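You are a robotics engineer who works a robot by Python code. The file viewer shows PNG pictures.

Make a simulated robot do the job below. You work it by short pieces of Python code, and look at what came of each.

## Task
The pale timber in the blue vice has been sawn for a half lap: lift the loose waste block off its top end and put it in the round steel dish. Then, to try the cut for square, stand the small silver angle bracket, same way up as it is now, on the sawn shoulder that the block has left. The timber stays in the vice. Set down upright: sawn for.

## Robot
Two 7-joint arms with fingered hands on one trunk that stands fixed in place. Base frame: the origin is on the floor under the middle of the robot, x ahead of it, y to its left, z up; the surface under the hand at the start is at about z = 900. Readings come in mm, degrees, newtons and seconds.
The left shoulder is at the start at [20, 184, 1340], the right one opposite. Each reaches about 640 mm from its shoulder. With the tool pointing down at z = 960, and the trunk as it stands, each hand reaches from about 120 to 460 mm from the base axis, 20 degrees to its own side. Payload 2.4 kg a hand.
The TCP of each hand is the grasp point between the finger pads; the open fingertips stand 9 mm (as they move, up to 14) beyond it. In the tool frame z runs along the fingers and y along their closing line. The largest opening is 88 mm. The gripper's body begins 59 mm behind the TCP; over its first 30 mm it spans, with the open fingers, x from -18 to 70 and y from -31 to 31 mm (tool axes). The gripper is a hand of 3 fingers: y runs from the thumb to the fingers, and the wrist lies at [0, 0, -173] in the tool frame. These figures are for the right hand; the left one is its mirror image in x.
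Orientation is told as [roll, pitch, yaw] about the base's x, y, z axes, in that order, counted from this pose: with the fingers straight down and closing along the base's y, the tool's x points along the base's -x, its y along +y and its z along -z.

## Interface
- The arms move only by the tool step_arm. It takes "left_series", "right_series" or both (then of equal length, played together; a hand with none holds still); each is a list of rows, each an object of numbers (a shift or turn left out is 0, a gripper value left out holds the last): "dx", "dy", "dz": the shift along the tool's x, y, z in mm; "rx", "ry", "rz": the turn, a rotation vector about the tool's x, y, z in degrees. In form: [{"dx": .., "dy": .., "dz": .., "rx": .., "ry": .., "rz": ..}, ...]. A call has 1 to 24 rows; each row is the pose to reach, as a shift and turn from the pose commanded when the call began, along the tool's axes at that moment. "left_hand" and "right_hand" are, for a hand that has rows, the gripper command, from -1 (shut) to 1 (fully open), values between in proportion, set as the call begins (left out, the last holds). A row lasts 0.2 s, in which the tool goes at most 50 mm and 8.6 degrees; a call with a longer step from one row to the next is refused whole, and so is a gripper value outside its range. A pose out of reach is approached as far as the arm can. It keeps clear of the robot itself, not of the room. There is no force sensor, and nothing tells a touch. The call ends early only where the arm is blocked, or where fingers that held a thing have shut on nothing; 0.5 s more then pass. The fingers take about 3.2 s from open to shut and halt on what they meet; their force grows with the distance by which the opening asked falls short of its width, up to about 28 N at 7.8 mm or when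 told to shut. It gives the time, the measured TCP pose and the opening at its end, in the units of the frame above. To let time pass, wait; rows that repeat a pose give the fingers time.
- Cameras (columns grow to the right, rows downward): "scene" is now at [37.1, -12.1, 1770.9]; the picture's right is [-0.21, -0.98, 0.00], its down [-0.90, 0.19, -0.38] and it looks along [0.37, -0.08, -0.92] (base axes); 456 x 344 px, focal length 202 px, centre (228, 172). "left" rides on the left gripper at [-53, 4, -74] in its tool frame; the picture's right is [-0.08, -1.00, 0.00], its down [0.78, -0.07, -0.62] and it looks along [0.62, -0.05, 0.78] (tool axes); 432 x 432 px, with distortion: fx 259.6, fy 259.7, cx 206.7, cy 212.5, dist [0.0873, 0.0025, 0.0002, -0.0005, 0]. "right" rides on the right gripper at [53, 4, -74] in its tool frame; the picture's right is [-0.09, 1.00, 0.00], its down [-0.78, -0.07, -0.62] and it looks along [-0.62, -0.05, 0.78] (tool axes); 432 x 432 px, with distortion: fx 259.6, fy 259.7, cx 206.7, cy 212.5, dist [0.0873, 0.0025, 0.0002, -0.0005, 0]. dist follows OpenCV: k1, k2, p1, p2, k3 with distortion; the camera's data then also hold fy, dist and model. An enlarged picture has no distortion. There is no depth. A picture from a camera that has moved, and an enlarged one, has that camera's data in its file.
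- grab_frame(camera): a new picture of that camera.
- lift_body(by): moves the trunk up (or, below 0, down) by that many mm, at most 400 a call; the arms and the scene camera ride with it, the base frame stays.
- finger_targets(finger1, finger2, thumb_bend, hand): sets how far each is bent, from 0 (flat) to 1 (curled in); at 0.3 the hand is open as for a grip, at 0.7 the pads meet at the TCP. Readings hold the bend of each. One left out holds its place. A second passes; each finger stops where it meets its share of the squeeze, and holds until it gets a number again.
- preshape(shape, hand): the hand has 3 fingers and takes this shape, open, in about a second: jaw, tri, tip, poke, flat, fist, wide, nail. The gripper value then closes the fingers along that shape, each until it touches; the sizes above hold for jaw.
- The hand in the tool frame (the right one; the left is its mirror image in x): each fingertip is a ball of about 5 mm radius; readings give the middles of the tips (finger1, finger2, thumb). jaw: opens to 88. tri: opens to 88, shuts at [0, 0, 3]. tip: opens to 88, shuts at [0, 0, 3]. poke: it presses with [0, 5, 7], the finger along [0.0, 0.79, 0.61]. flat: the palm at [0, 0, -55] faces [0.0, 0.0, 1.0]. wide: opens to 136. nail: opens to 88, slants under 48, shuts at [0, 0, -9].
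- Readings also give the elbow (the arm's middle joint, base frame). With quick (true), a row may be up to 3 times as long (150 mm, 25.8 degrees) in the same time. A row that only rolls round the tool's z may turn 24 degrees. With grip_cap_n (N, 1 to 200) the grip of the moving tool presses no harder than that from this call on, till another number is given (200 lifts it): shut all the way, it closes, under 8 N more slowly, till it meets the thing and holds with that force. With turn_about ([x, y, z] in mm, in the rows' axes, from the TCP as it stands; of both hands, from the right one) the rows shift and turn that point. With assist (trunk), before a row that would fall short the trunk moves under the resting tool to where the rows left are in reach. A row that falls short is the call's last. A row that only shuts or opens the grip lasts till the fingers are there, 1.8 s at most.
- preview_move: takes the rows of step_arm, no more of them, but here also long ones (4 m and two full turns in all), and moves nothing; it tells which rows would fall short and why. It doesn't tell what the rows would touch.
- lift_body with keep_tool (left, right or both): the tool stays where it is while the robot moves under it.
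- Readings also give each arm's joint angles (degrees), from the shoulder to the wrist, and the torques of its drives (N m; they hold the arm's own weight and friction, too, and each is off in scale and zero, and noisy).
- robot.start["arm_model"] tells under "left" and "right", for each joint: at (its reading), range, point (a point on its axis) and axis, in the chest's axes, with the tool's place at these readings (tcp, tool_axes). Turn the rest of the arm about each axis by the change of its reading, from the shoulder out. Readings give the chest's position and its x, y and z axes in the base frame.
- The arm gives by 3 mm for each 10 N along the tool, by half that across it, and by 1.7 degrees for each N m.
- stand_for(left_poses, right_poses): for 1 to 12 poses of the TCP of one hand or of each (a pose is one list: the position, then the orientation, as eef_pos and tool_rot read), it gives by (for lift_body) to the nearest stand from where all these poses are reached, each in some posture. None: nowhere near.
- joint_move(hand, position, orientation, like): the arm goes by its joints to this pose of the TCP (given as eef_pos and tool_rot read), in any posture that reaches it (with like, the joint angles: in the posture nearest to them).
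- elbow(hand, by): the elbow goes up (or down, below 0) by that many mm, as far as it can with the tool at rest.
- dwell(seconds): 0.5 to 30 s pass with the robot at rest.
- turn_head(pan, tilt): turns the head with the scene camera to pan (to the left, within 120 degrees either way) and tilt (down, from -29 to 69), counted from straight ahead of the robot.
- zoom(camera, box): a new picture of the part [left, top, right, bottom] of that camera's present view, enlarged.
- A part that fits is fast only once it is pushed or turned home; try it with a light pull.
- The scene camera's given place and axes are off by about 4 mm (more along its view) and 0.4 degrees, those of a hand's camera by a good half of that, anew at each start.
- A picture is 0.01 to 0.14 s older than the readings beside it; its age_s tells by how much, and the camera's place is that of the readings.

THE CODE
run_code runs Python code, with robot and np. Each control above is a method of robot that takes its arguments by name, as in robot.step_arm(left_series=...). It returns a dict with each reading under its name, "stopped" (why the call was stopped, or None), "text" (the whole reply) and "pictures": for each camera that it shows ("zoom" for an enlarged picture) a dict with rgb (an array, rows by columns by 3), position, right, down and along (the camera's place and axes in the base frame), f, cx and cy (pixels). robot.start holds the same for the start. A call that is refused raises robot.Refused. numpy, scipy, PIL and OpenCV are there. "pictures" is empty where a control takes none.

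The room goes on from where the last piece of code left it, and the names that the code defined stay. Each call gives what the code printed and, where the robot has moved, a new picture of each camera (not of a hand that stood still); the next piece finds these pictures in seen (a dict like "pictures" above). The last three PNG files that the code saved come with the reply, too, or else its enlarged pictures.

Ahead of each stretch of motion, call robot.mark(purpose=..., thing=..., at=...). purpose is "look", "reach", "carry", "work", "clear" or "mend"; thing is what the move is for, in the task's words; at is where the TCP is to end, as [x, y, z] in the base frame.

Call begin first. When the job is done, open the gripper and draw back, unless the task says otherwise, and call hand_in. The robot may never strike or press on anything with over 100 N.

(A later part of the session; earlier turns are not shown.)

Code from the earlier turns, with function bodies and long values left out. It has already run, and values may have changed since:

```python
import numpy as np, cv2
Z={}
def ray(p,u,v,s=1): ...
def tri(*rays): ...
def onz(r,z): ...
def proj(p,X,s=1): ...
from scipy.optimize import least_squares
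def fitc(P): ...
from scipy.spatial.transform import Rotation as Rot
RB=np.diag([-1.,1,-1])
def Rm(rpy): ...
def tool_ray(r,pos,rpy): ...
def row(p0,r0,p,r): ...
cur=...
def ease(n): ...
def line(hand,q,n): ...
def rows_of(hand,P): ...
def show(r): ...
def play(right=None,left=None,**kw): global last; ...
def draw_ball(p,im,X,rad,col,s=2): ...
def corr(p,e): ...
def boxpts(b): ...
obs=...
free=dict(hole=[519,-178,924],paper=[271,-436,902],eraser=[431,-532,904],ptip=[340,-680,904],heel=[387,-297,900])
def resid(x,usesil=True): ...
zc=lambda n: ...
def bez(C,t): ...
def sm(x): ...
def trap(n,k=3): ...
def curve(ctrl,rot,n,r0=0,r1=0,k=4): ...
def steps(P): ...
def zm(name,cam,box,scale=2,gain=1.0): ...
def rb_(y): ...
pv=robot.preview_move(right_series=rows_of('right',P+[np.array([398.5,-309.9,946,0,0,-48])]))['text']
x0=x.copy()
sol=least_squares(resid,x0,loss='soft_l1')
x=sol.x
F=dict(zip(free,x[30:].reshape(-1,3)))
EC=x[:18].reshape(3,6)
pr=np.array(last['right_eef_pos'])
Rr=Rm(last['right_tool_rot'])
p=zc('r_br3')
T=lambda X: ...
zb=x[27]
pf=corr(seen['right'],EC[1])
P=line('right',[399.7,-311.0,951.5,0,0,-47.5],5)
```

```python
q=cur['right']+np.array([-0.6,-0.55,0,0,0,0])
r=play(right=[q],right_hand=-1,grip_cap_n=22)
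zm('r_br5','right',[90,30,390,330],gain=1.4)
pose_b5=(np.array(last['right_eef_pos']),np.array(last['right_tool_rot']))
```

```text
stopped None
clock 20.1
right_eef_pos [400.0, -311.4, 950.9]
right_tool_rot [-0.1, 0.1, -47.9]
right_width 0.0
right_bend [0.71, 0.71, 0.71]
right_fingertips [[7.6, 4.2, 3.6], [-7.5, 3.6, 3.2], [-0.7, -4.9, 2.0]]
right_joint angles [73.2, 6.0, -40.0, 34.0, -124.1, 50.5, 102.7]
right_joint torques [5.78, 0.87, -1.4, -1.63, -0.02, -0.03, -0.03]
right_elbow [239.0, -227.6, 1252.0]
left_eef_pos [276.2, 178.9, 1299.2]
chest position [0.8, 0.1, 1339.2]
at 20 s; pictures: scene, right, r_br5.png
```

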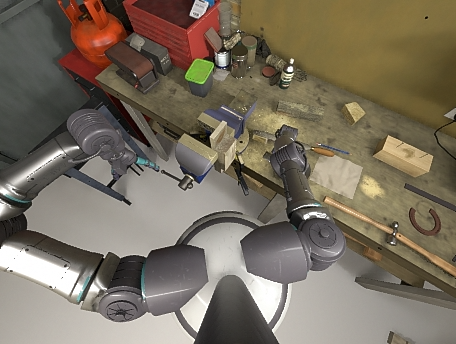

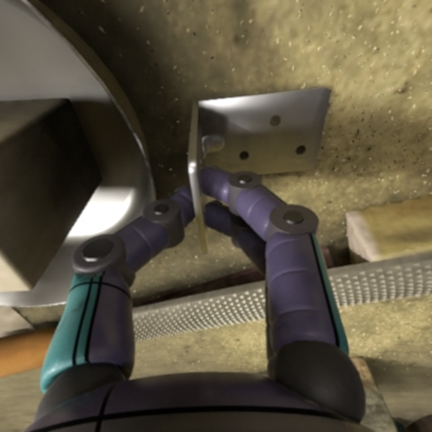

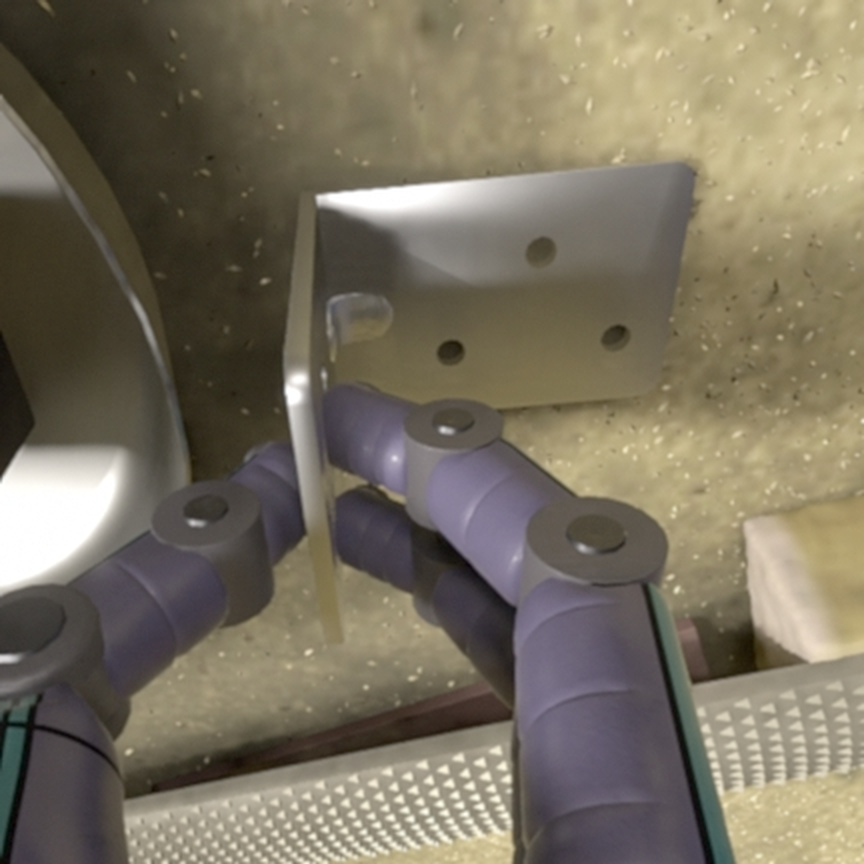

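```python
robot.mark(purpose='carry',thing='small silver angle bracket',at=[432,-100,1165])
P=line('right',cur['right']+np.array([1,1,30,0,0,0]),5)
r=play(right=P)
zm('r_br6','right',[90,30,390,330],gain=1.4)
pose_b6=(np.array(last['right_eef_pos']),np.array(last['right_tool_rot']))
```

```text
stopped None
clock 21.6
right_eef_pos [400.7, -310.3, 982.0]
right_tool_rot [-0.1, 0.1, -47.9]
right_width 0.0
right_bend [0.71, 0.71, 0.71]
right_fingertips [[7.6, 4.2, 3.6], [-7.5, 3.6, 3.2], [-0.2, -3.6, 0.7]]
right_joint angles [82.0, 2.5, -39.6, 47.4, -123.0, 49.4, 96.8]
right_joint torques [6.42, 0.56, -1.99, -1.64, -0.06, 0.05, -0.01]
right_elbow [253.1, -210.8, 1289.2]
left_eef_pos [276.2, 179.0, 1299.2]
chest position [0.7, 0.2, 1339.2]
at 22 s; pictures: scene, right, r_br6.png
```

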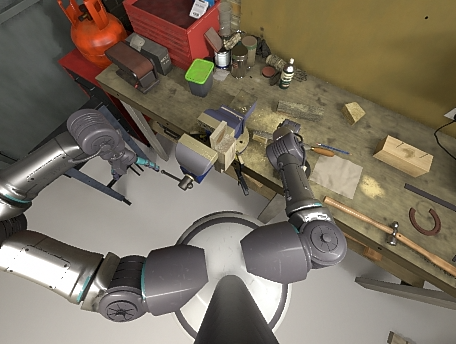

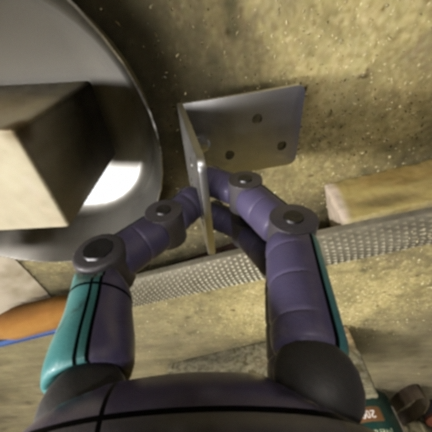

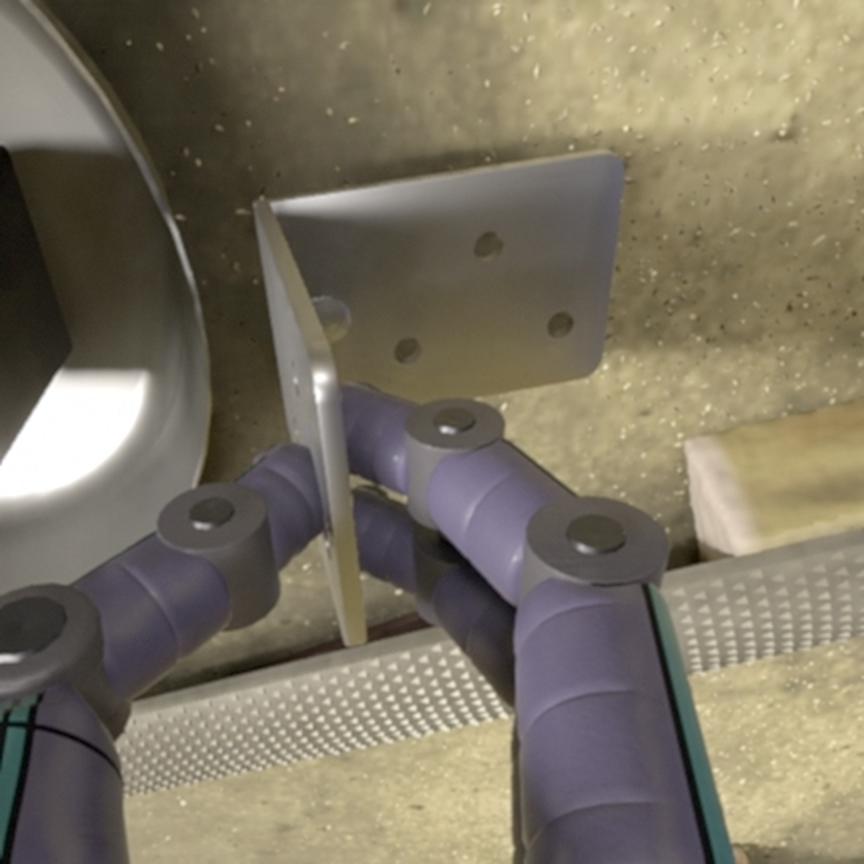

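```python
p=zc('r_br4'); zb=900.3
W={n:onz(ray(p,*uv,2),zb+h) for n,uv,h in [('h1',(540,249),2.5),('h2',(615,335),2.5),('h3',(451,349),2.5),('in',(316,193),2.5),('toe1',(696,158),2.5),('toe2',(657,393),2.5),('infar',(342,419),2.5),('top1',(288,392),59),('top2',(328,637),58.5)]}
ex=W['in']-W['infar']+W['toe1']-W['toe2']; ey=W['toe1']-W['in']+W['toe2']-W['infar']; print(np.linalg.norm(ex)/2,np.linalg.norm(ey)/2)
ey/=np.linalg.norm(ey); ez=np.array([0,0,-1.]); ex=np.cross(ey,ez); RBk=np.stack([ex,ey,ez],1)
O=(W['in']+W['infar']+W['toe1']+W['toe2'])/4-1.25*ey; O[2]=zb   # middle of the foot's underside
M={n:RBk.T@(v-O) for n,v in W.items()}; print(M)
def fitbr(name,ob,pose):
    p=zc(name); R=Rm(pose[1])
    def f(y):
        Q=Rot.from_rotvec(y[3:],degrees=True).as_matrix()
        return np.concatenate([(proj(p,pose[0]+R@(y[:3]+Q@M[k]),2)-uv)/(1 if k[0] in 'hi' else 2) for k,uv in ob.items()])
    s=least_squares(f,[0,29,50,0,0,0]); print(name,s.x,np.abs(s.fun).max()); return s.x
y5=fitbr('r_br5',dict(h1=(541,251),h2=(615,337),h3=(451,352),**{'in':(316,195)},top1=(297,394),top2=(333,644)),pose_b5)
y6=fitbr('r_br6',dict(h1=(488,245),h2=(560,324),h3=(407,350),**{'in':(270,202)},top1=(324,379),top2=(355,645)),pose_b6)
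```

```text
40.19864625275991 57.53342816358719
{'h1': array([ 8.35,  7.33, -2.5 ]), 'h2': array([-7.81, 21.24, -2.5 ]), 'h3': array([-7.86, -7.03, -2.5 ]), 'in': array([ 20.22, -27.68,  -2.5 ]), 'toe1': array([19.98, 29.75, -2.5 ]), 'toe2': array([-19.98,  30.28,  -2.5 ]), 'infar': array([-20.22, -27.35,  -2.5 ]), 'top1': array([ 16.7 , -29.31, -59.  ]), 'top2': array([-19.31, -29.01, -58.5 ])}
r_br5 [ 1.96 27.38 50.49  0.88 -0.42  0.07] 0.4404236611723604
r_br6 [ 0.18 20.45 54.39 10.88 -1.99 -0.2 ] 1.6043800642285078
at 22 s; pictures: none, as the robot has not moved
```

```python
TC=np.array([x[18],x[19],0]); ZS=x[25]; YAW=x[20]
V=np.array([np.cos(np.radians(YAW)),np.sin(np.radians(YAW)),0]); U=np.array([-V[1],V[0],0])
def rpy(R): return Rot.from_matrix(R@RB).as_euler('xyz',degrees=True)
def hand_for(y,u,v,h,toe=0):
    Q=Rot.from_rotvec(y[3:],degrees=True).as_matrix()
    R=Rm([0,0,YAW])@Rot.from_rotvec([toe,0,0],degrees=True).as_matrix()@Q.T
    return np.r_[TC+u*U+v*V+[0,0,ZS+h]-R@y[:3],rpy(R)]
BP=np.array([[a,b,0] for a in (-20,0,20) for b in (-30,0,30)]+[[a,-30,-60] for a in (-20,20)],float)
def clear(q,y):
    Q=Rot.from_rotvec(y[3:],degrees=True).as_matrix(); X=q[:3]+(Rm(q[3:])@(y[:3]+BP@Q.T).T).T
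    L=np.c_[(X-TC)@U,(X-TC)@V,X[:,2]]
    d=lambda lo,hi:np.linalg.norm(np.maximum(0,np.maximum(np.array(lo)-L,L-np.array(hi))),axis=1).min()
    return round(d([-39.6,-19.8,950],[39.6,40,ZS]),1),round(d([-39.6,21.5,950],[39.6,40,1184]),1)
cur['right']=np.array([400.6,-310.3,981.8,-0.1,0.1,-47.8])
qh=hand_for(y6,0,-10,20); qf=hand_for(y6,0,-1,0); print(qh,qf)
P=curve([[398,-305,1150],[360,-200,1210],qh[:3]],qh[3:],22,r0=2,r1=2,k=5)
print(steps(P),[clear(q,y6) for q in P])
pv=robot.preview_move(right_series=rows_of('right',P+[qf]))['text']; print(pv)
if pv.startswith('every row') and min(min(clear(q,y6)) for q in P)>9:
    robot.mark(purpose='carry',thing='small silver angle bracket',at=[float(a) for a in qf[:3]])
    r=play(right=P)
    zm('r_br7','right',[90,30,390,330],gain=1.1)
    zm('s_br7','scene',[195,110,255,170])
    pose_b7=(np.array(last['right_eef_pos']),np.array(last['right_tool_rot']))
```

```text
[ 428.04 -106.07 1184.28   10.88    2.     44.64] [ 434.44  -99.75 1164.28   10.88    2.     44.64]
(np.float64(19.194232364923707), np.float64(5.777263431529107)) [(np.float64(143.2), np.float64(174.7)), (np.float64(141.6), np.float64(173.4)), (np.float64(138.9), np.float64(171.2)), (np.float64(135.5), np.float64(168.5)), (np.float64(130.6), np.float64(164.7)), (np.float64(125.4), np.float64(160.7)), (np.float64(120.0), np.float64(156.6)), (np.float64(114.4), np.float64(151.4)), (np.float64(107.1), np.float64(142.0)), (np.float64(95.8), np.float64(130.4)), (np.float64(82.1), np.float64(118.8)), (np.float64(68.4), np.float64(107.3)), (np.float64(55.8), np.float64(96.5)), (np.float64(46.3), np.float64(86.8)), (np.float64(39.1), np.float64(76.9)), (np.float64(32.6), np.float64(66.0)), (np.float64(27.4), np.float64(54.3)), (np.float64(24.8), np.float64(42.2)), (np.float64(23.8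), np.float64(31.6)), (np.float64(22.3), np.float64(22.6)), (np.float64(20.8), np.float64(15.2)), (np.float64(20.0), np.float64(11.5))]
every row is in reach
right fingertips at the last pose, as now bent (base frame): [[424.0, -102.0, 1161.0], [435.0, -91.0, 1161.0], [435.0, -102.0, 1162.0]]
stopped None
clock 26.4
right_eef_pos [426.8, -107.9, 1181.7]
right_tool_rot [10.6, 1.8, 44.7]
right_width 0.0
right_bend [0.71, 0.71, 0.71]
right_fingertips [[7.6, 4.2, 3.6], [-7.5, 3.6, 3.2], [-0.2, -3.6, 0.7]]
right_joint angles [115.3, -17.3, -19.6, 52.0, -147.0, 76.6, 39.4]
right_joint torques [6.3, 1.1, -1.35, -2.22, -0.01, 0.01, -0.03]
right_elbow [240.4, -121.2, 1416.4]
left_eef_pos [276.1, 179.1, 1299.2]
chest position [0.7, 0.3, 1339.0]
at 26 s; pictures: scene, right, r_br7.png, s_br7.png
```

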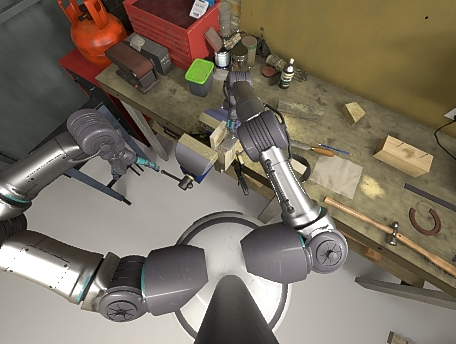

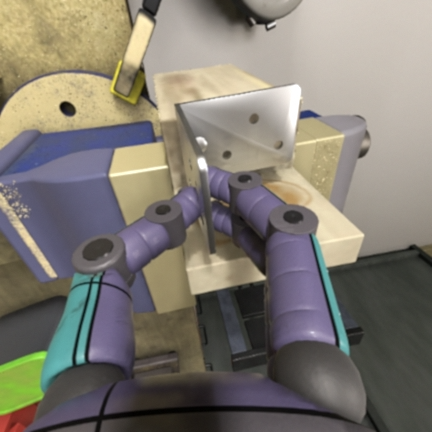

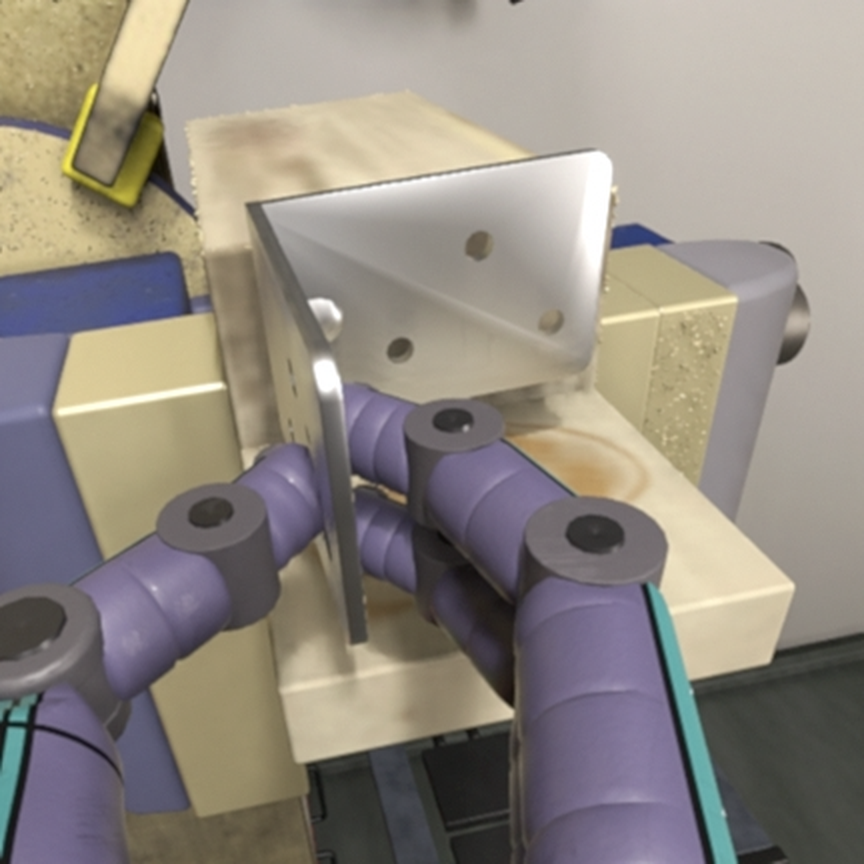

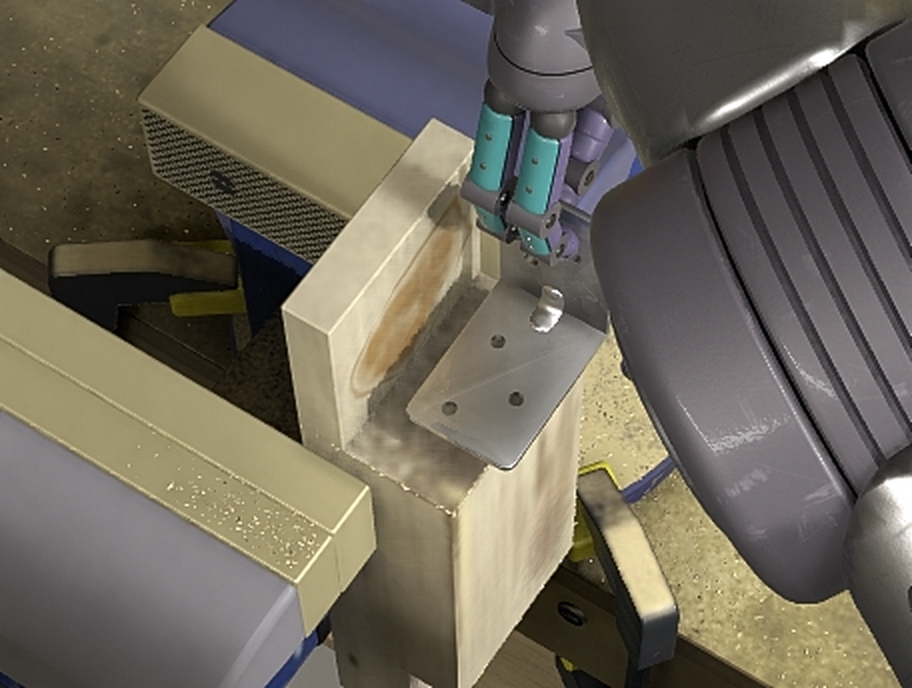

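```python
ob7=dict(h1=(479,245),h2=(551,321),h3=(400,350),**{'in':(261,205)},top1=(326,377),top2=(357,643))
y7=fitbr('r_br7',ob7,pose_b7)
L=lambda X:np.array([(X-TC)@U,(X-TC)@V,X[2]-ZS])
R7=Rm(pose_b7[1]); Q7=Rot.from_rotvec(y7[3:],degrees=True).as_matrix()
print('foot centre',L(pose_b7[0]+R7@y7[:3]),'rpy',rpy(R7@Q7))
p=zc('r_br7'); s=zc('s_br7')
for n,a,b in [('h1',(479,245),(516,399)),('h2',(551,321),(450,408)),('h3',(400,350),(498,341))]:
    X,e=tri(ray(p,*a,2),ray(s,*b,2)); print(n,L(X),e,L(pose_b7[0]+R7@(y7[:3]+Q7@M[n])))
for n,a,b in [('tongue in near',(795,585),(328,335)),('F',(772,662),(282,306)),('E',(297,764),(434,118)),('root near',(594,388),(343,449)),('G',(614,197),(455,514))]:
    X,e=tri(ray(p,*a,2),ray(s,*b,2)); print(n,L(X),e)
for n,a,z in [('tin near',(795,585),1184.1),('tin far',(280,690),1184.1),('root near',(594,388),ZS),('root far',(241,450),ZS),('H',(205,252),ZS)]:
    print(n,L(onz(ray(p,*a,2),z)))
```

```text
r_br7 [ 0.37 18.79 52.68 12.52 -2.28 -0.66] 1.4022275978439893
foot centre [ -2.62 -12.18  18.64] rpy [-1.92 -0.52 45.19]
h1 [  4.68 -20.78  21.27] [0.1, 0.1] [  4.71 -20.62  20.82]
h2 [18.56 -5.09 20.89] [0.1, 0.1] [18.76 -4.59 20.5 ]
h3 [-9.69 -4.61 21.65] [0.1, 0.1] [-9.49 -4.27 21.45]
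tongue in near [40.12 22.66 69.  ] [0.2, 0.2]
F [39.94 39.18 69.87] [0.0, 0.0]
E [-40.29  38.84  70.33] [0.1, 0.1]
root near [39.89 22.68 -0.86] [0.1, 0.1]
G [ 39.47 -19.56  -1.09] [1.0, 1.0]
tin near [39.82 22.58 69.33]
tin far [-40.66  22.73  69.33]
root near [39.44 22.28  0.  ]
root far [-40.96  22.52   0.  ]
H [-40.44 -19.95   0.  ]
at 26 s; pictures: none, as the robot has not moved
```

```python
cur['right']=np.r_[pose_b7[0]+[0.3,0.3,0.4],pose_b7[1]]
yy=y7.copy(); yy[3]-=0.3
P=[hand_for(yy,u,v,h,toe=t) for u,v,h,t in [(-2,-10.5,18,1.3),(-0.8,-6,15,0.7),(0.5,-1.8,10.5,0.2),(1,0,6,0),(1,0.2,2.5,0),(1,0.2,0.2,0),(1,0.2,-1.2,0)]]
print(np.array(P))
robot.mark(purpose='carry',thing='small silver angle bracket',at=[float(a) for a in P[-1][:3]])
r=play(right=P)
zm('r_br8','right',[90,30,390,330],gain=1.1)
zm('s_br8','scene',[195,110,255,170])
pose_b8=(np.array(last['right_eef_pos']),np.array(last['right_tool_rot']))
```

```text
[[ 427.88 -106.36 1180.88   10.91    2.32   44.17]
 [ 430.59 -102.7  1177.58   11.51    2.32   44.2 ]
 [ 432.96  -99.12 1172.83   12.01    2.33   44.22]
 [ 434.    -97.62 1168.22   12.21    2.33   44.23]
 [ 434.15  -97.48 1164.72   12.21    2.33   44.23]
 [ 434.15  -97.48 1162.42   12.21    2.33   44.23]
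 [ 434.15  -97.48 1161.02   12.21    2.33   44.23]]
stopped None
clock 28.1
right_eef_pos [433.3, -96.6, 1162.9]
right_tool_rot [12.2, 2.3, 44.4]
right_width 0.1
right_bend [0.71, 0.71, 0.71]
right_fingertips [[7.6, 4.2, 3.6], [-7.5, 3.6, 3.2], [-0.2, -3.6, 0.7]]
right_joint angles [107.9, -16.3, -20.4, 41.7, -146.9, 79.5, 43.2]
right_joint torques [5.86, 0.76, -1.06, -2.23, 0.05, -0.02, -0.01]
right_elbow [248.1, -124.9, 1389.4]
left_eef_pos [276.0, 179.1, 1299.2]
chest position [0.5, 0.3, 1339.1]
at 28 s; pictures: scene, right, r_br8.png, s_br8.png
```

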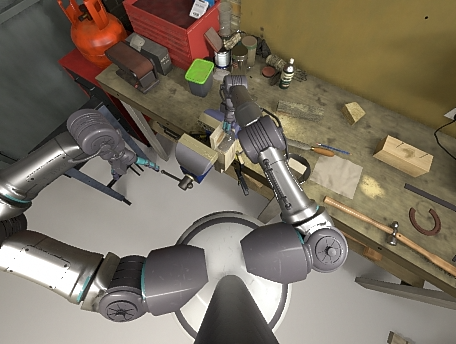

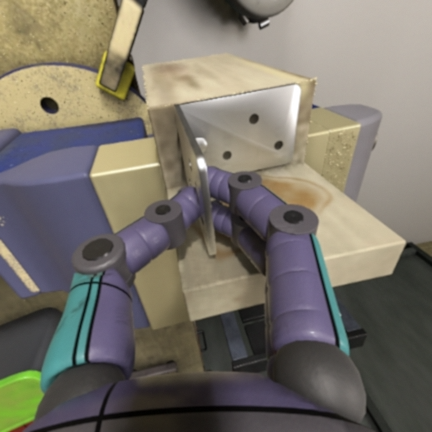

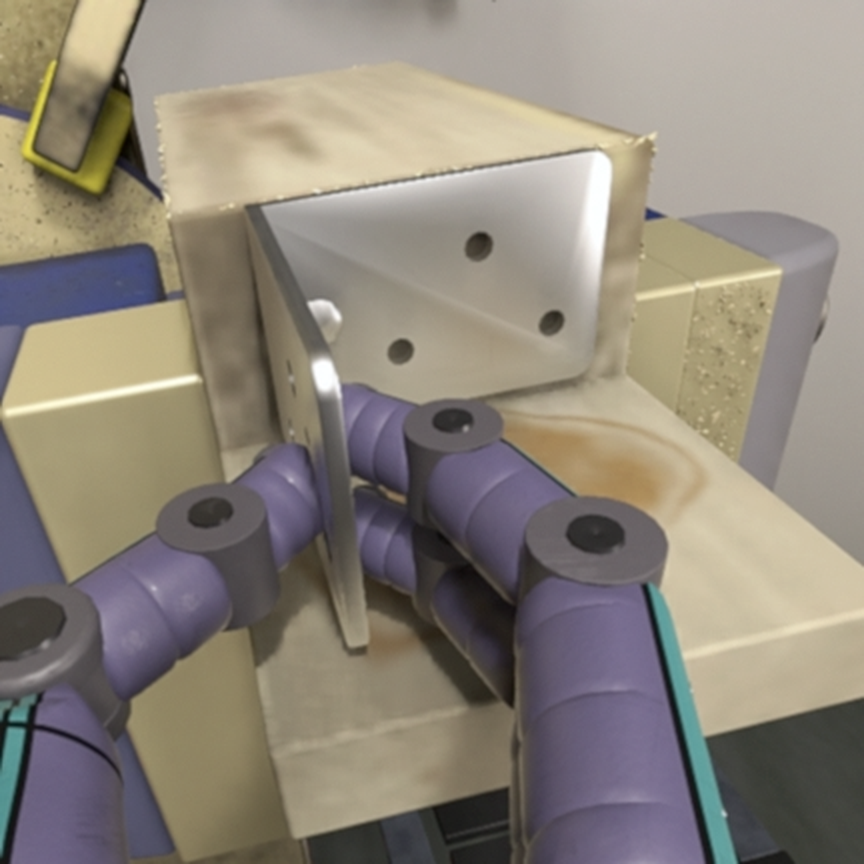

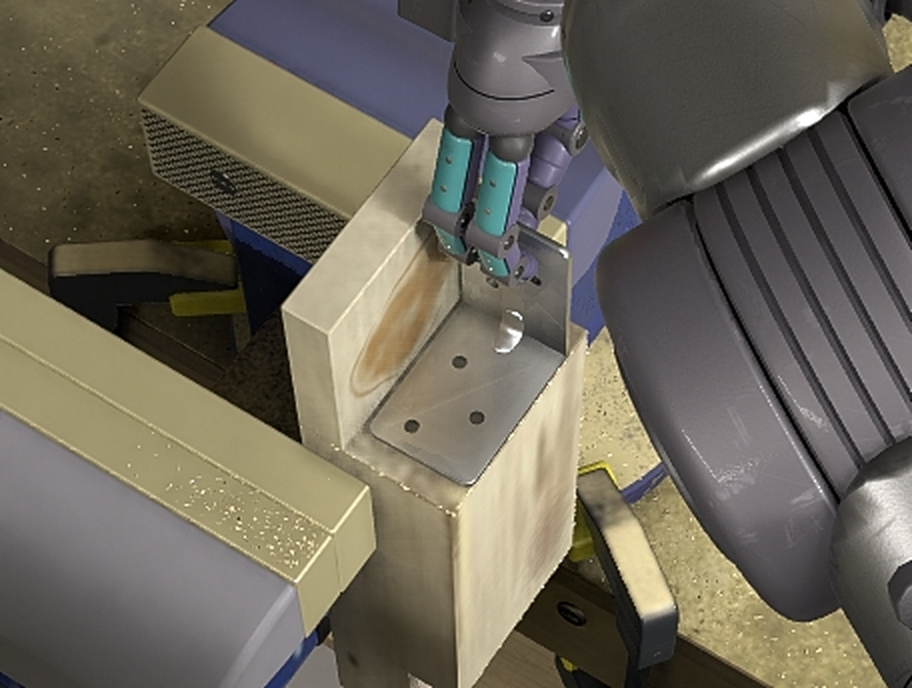

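```python
robot.mark(purpose='clear',thing='small silver angle bracket',at=[370,-215,1270])
c=cur['right'].copy()
P=[c+np.r_[-V*a+[0,0,b],0,0,0] for a,b in [(0,0.2),(0,0.5),(0,0.8),(0,1),(0.5,4),(1.5,12),(3,25),(6,40)]]
r=play(right=P,right_hand=0.0)
if r['stopped'] is None and r['right_width']>25:
    c=cur['right'].copy()
    P=curve([c[:3]+[-8,-8,45],[370,-215,1270]],[0,0,44],10,k=3)
    r=play(right=P,right_hand=1)
    zm('s_end','scene',[195,110,255,170])
    zm('s_end2','scene',[200,100,340,205])
    zm('r_end','right',[100,100,400,400])
```

```text
stopped None
clock 31.6
right_eef_pos [428.6, -101.3, 1201.7]
right_tool_rot [12.2, 2.3, 44.4]
right_width 43.8
right_bend [0.5, 0.5, 0.5]
right_fingertips [[7.8, 27.5, 3.3], [-7.9, 27.2, 3.1], [-0.3, -28.7, 2.6]]
right_joint angles [114.6, -16.7, -20.8, 45.4, -146.3, 83.3, 42.1]
right_joint torques [6.1, 1.03, -1.08, -2.45, -0.01, 0.05, -0.02]
right_elbow [244.2, -125.4, 1414.9]
left_eef_pos [276.1, 179.1, 1299.2]
chest position [0.7, 0.3, 1339.0]
stopped None
clock 33.8
right_eef_pos [369.0, -213.2, 1271.1]
right_tool_rot [0.3, 0.1, 44.0]
right_width 87.7
right_bend [0.29, 0.3, 0.27]
right_fingertips [[8.1, 50.2, 3.9], [-7.5, 48.5, 3.0], [0.6, -49.6, 3.0]]
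right_joint angles [145.1, -13.5, -22.9, 88.5, -153.6, 64.7, 21.5]
right_joint torques [4.8, 0.44, -1.62, -2.19, -0.07, 0.04, -0.04]
right_elbow [175.6, -137.7, 1520.1]
left_eef_pos [276.0, 179.1, 1299.3]
chest position [0.5, -0.0, 1339.1]
at 34 s; pictures: scene, right, s_end.png, s_end2.png, r_end.png
```

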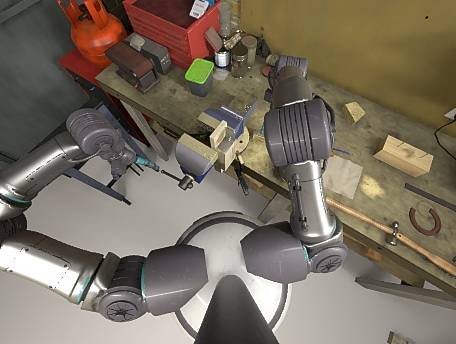

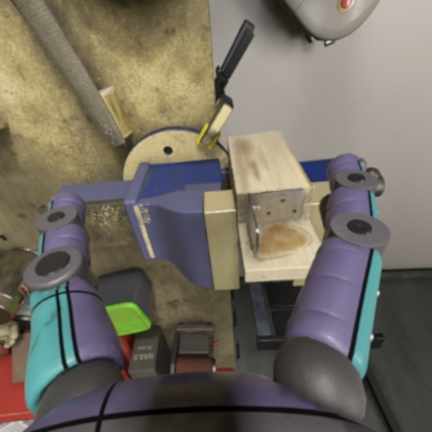

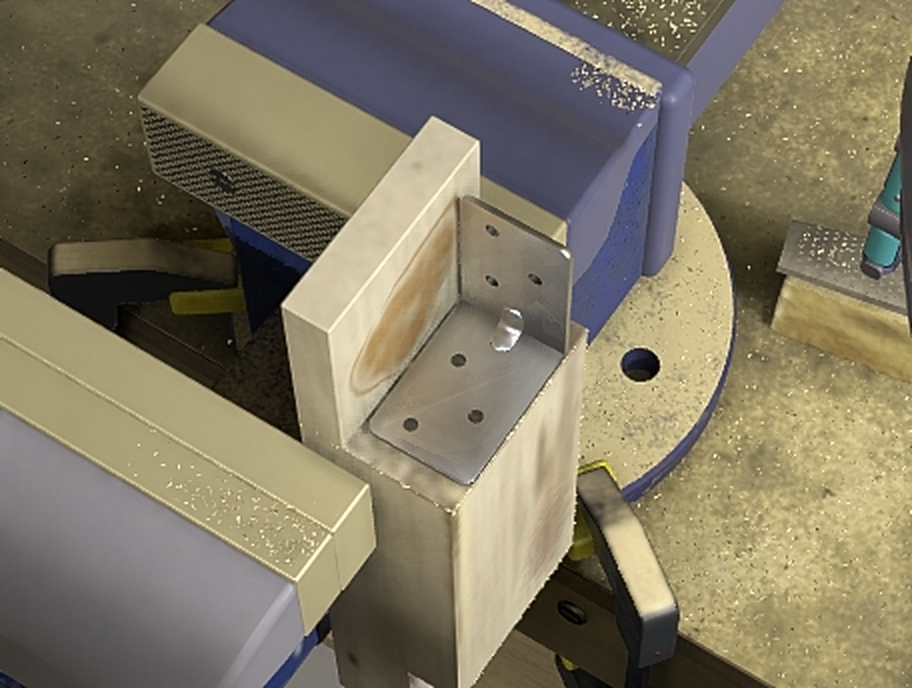

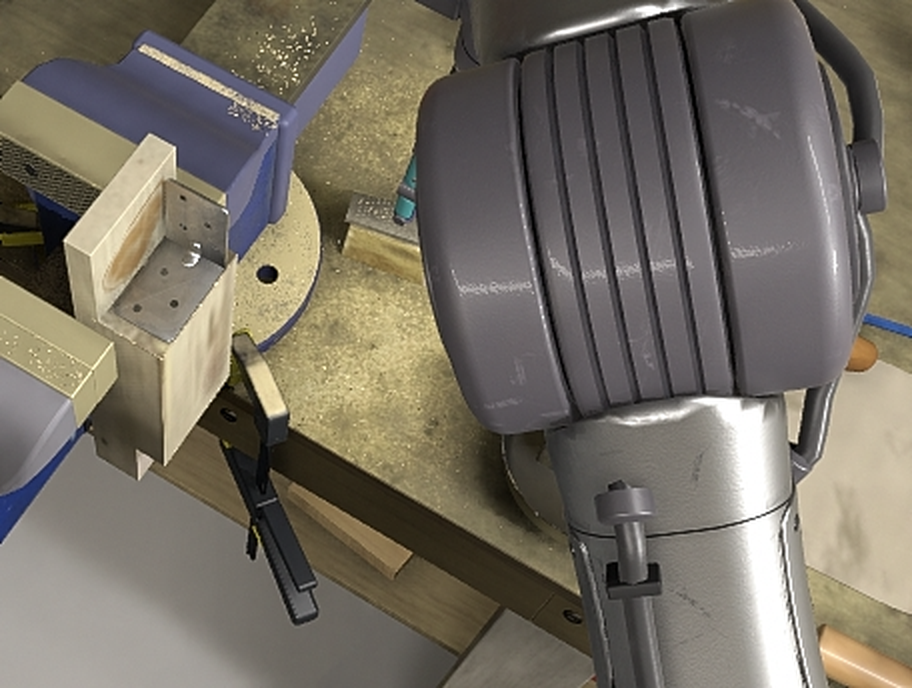

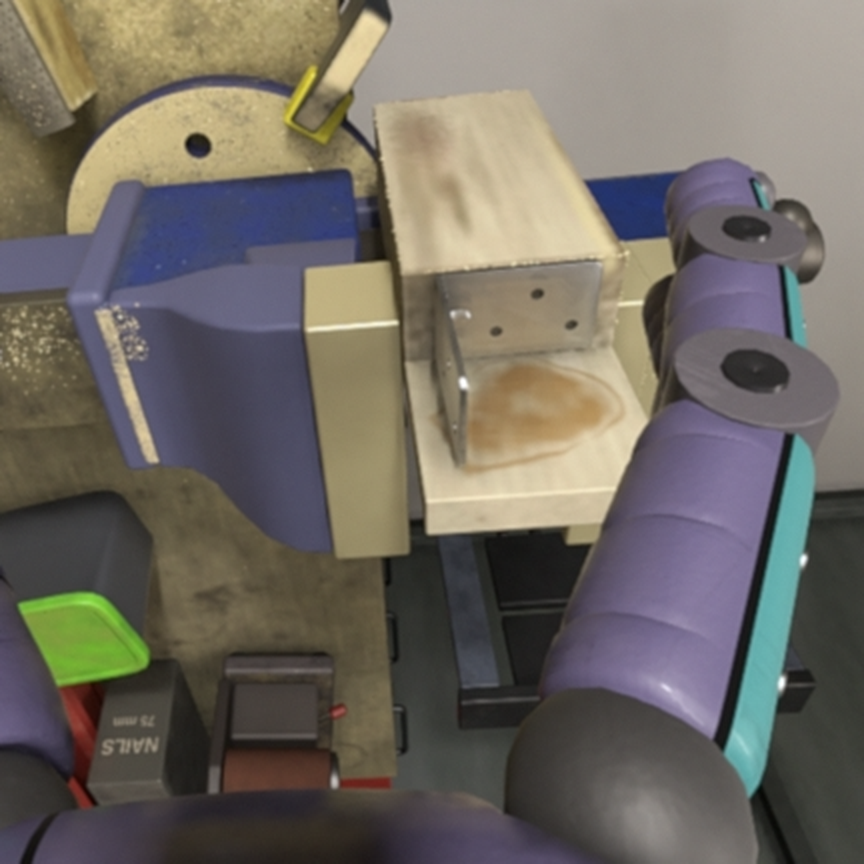

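Request:
hand_in()

```text
Handed in.
```

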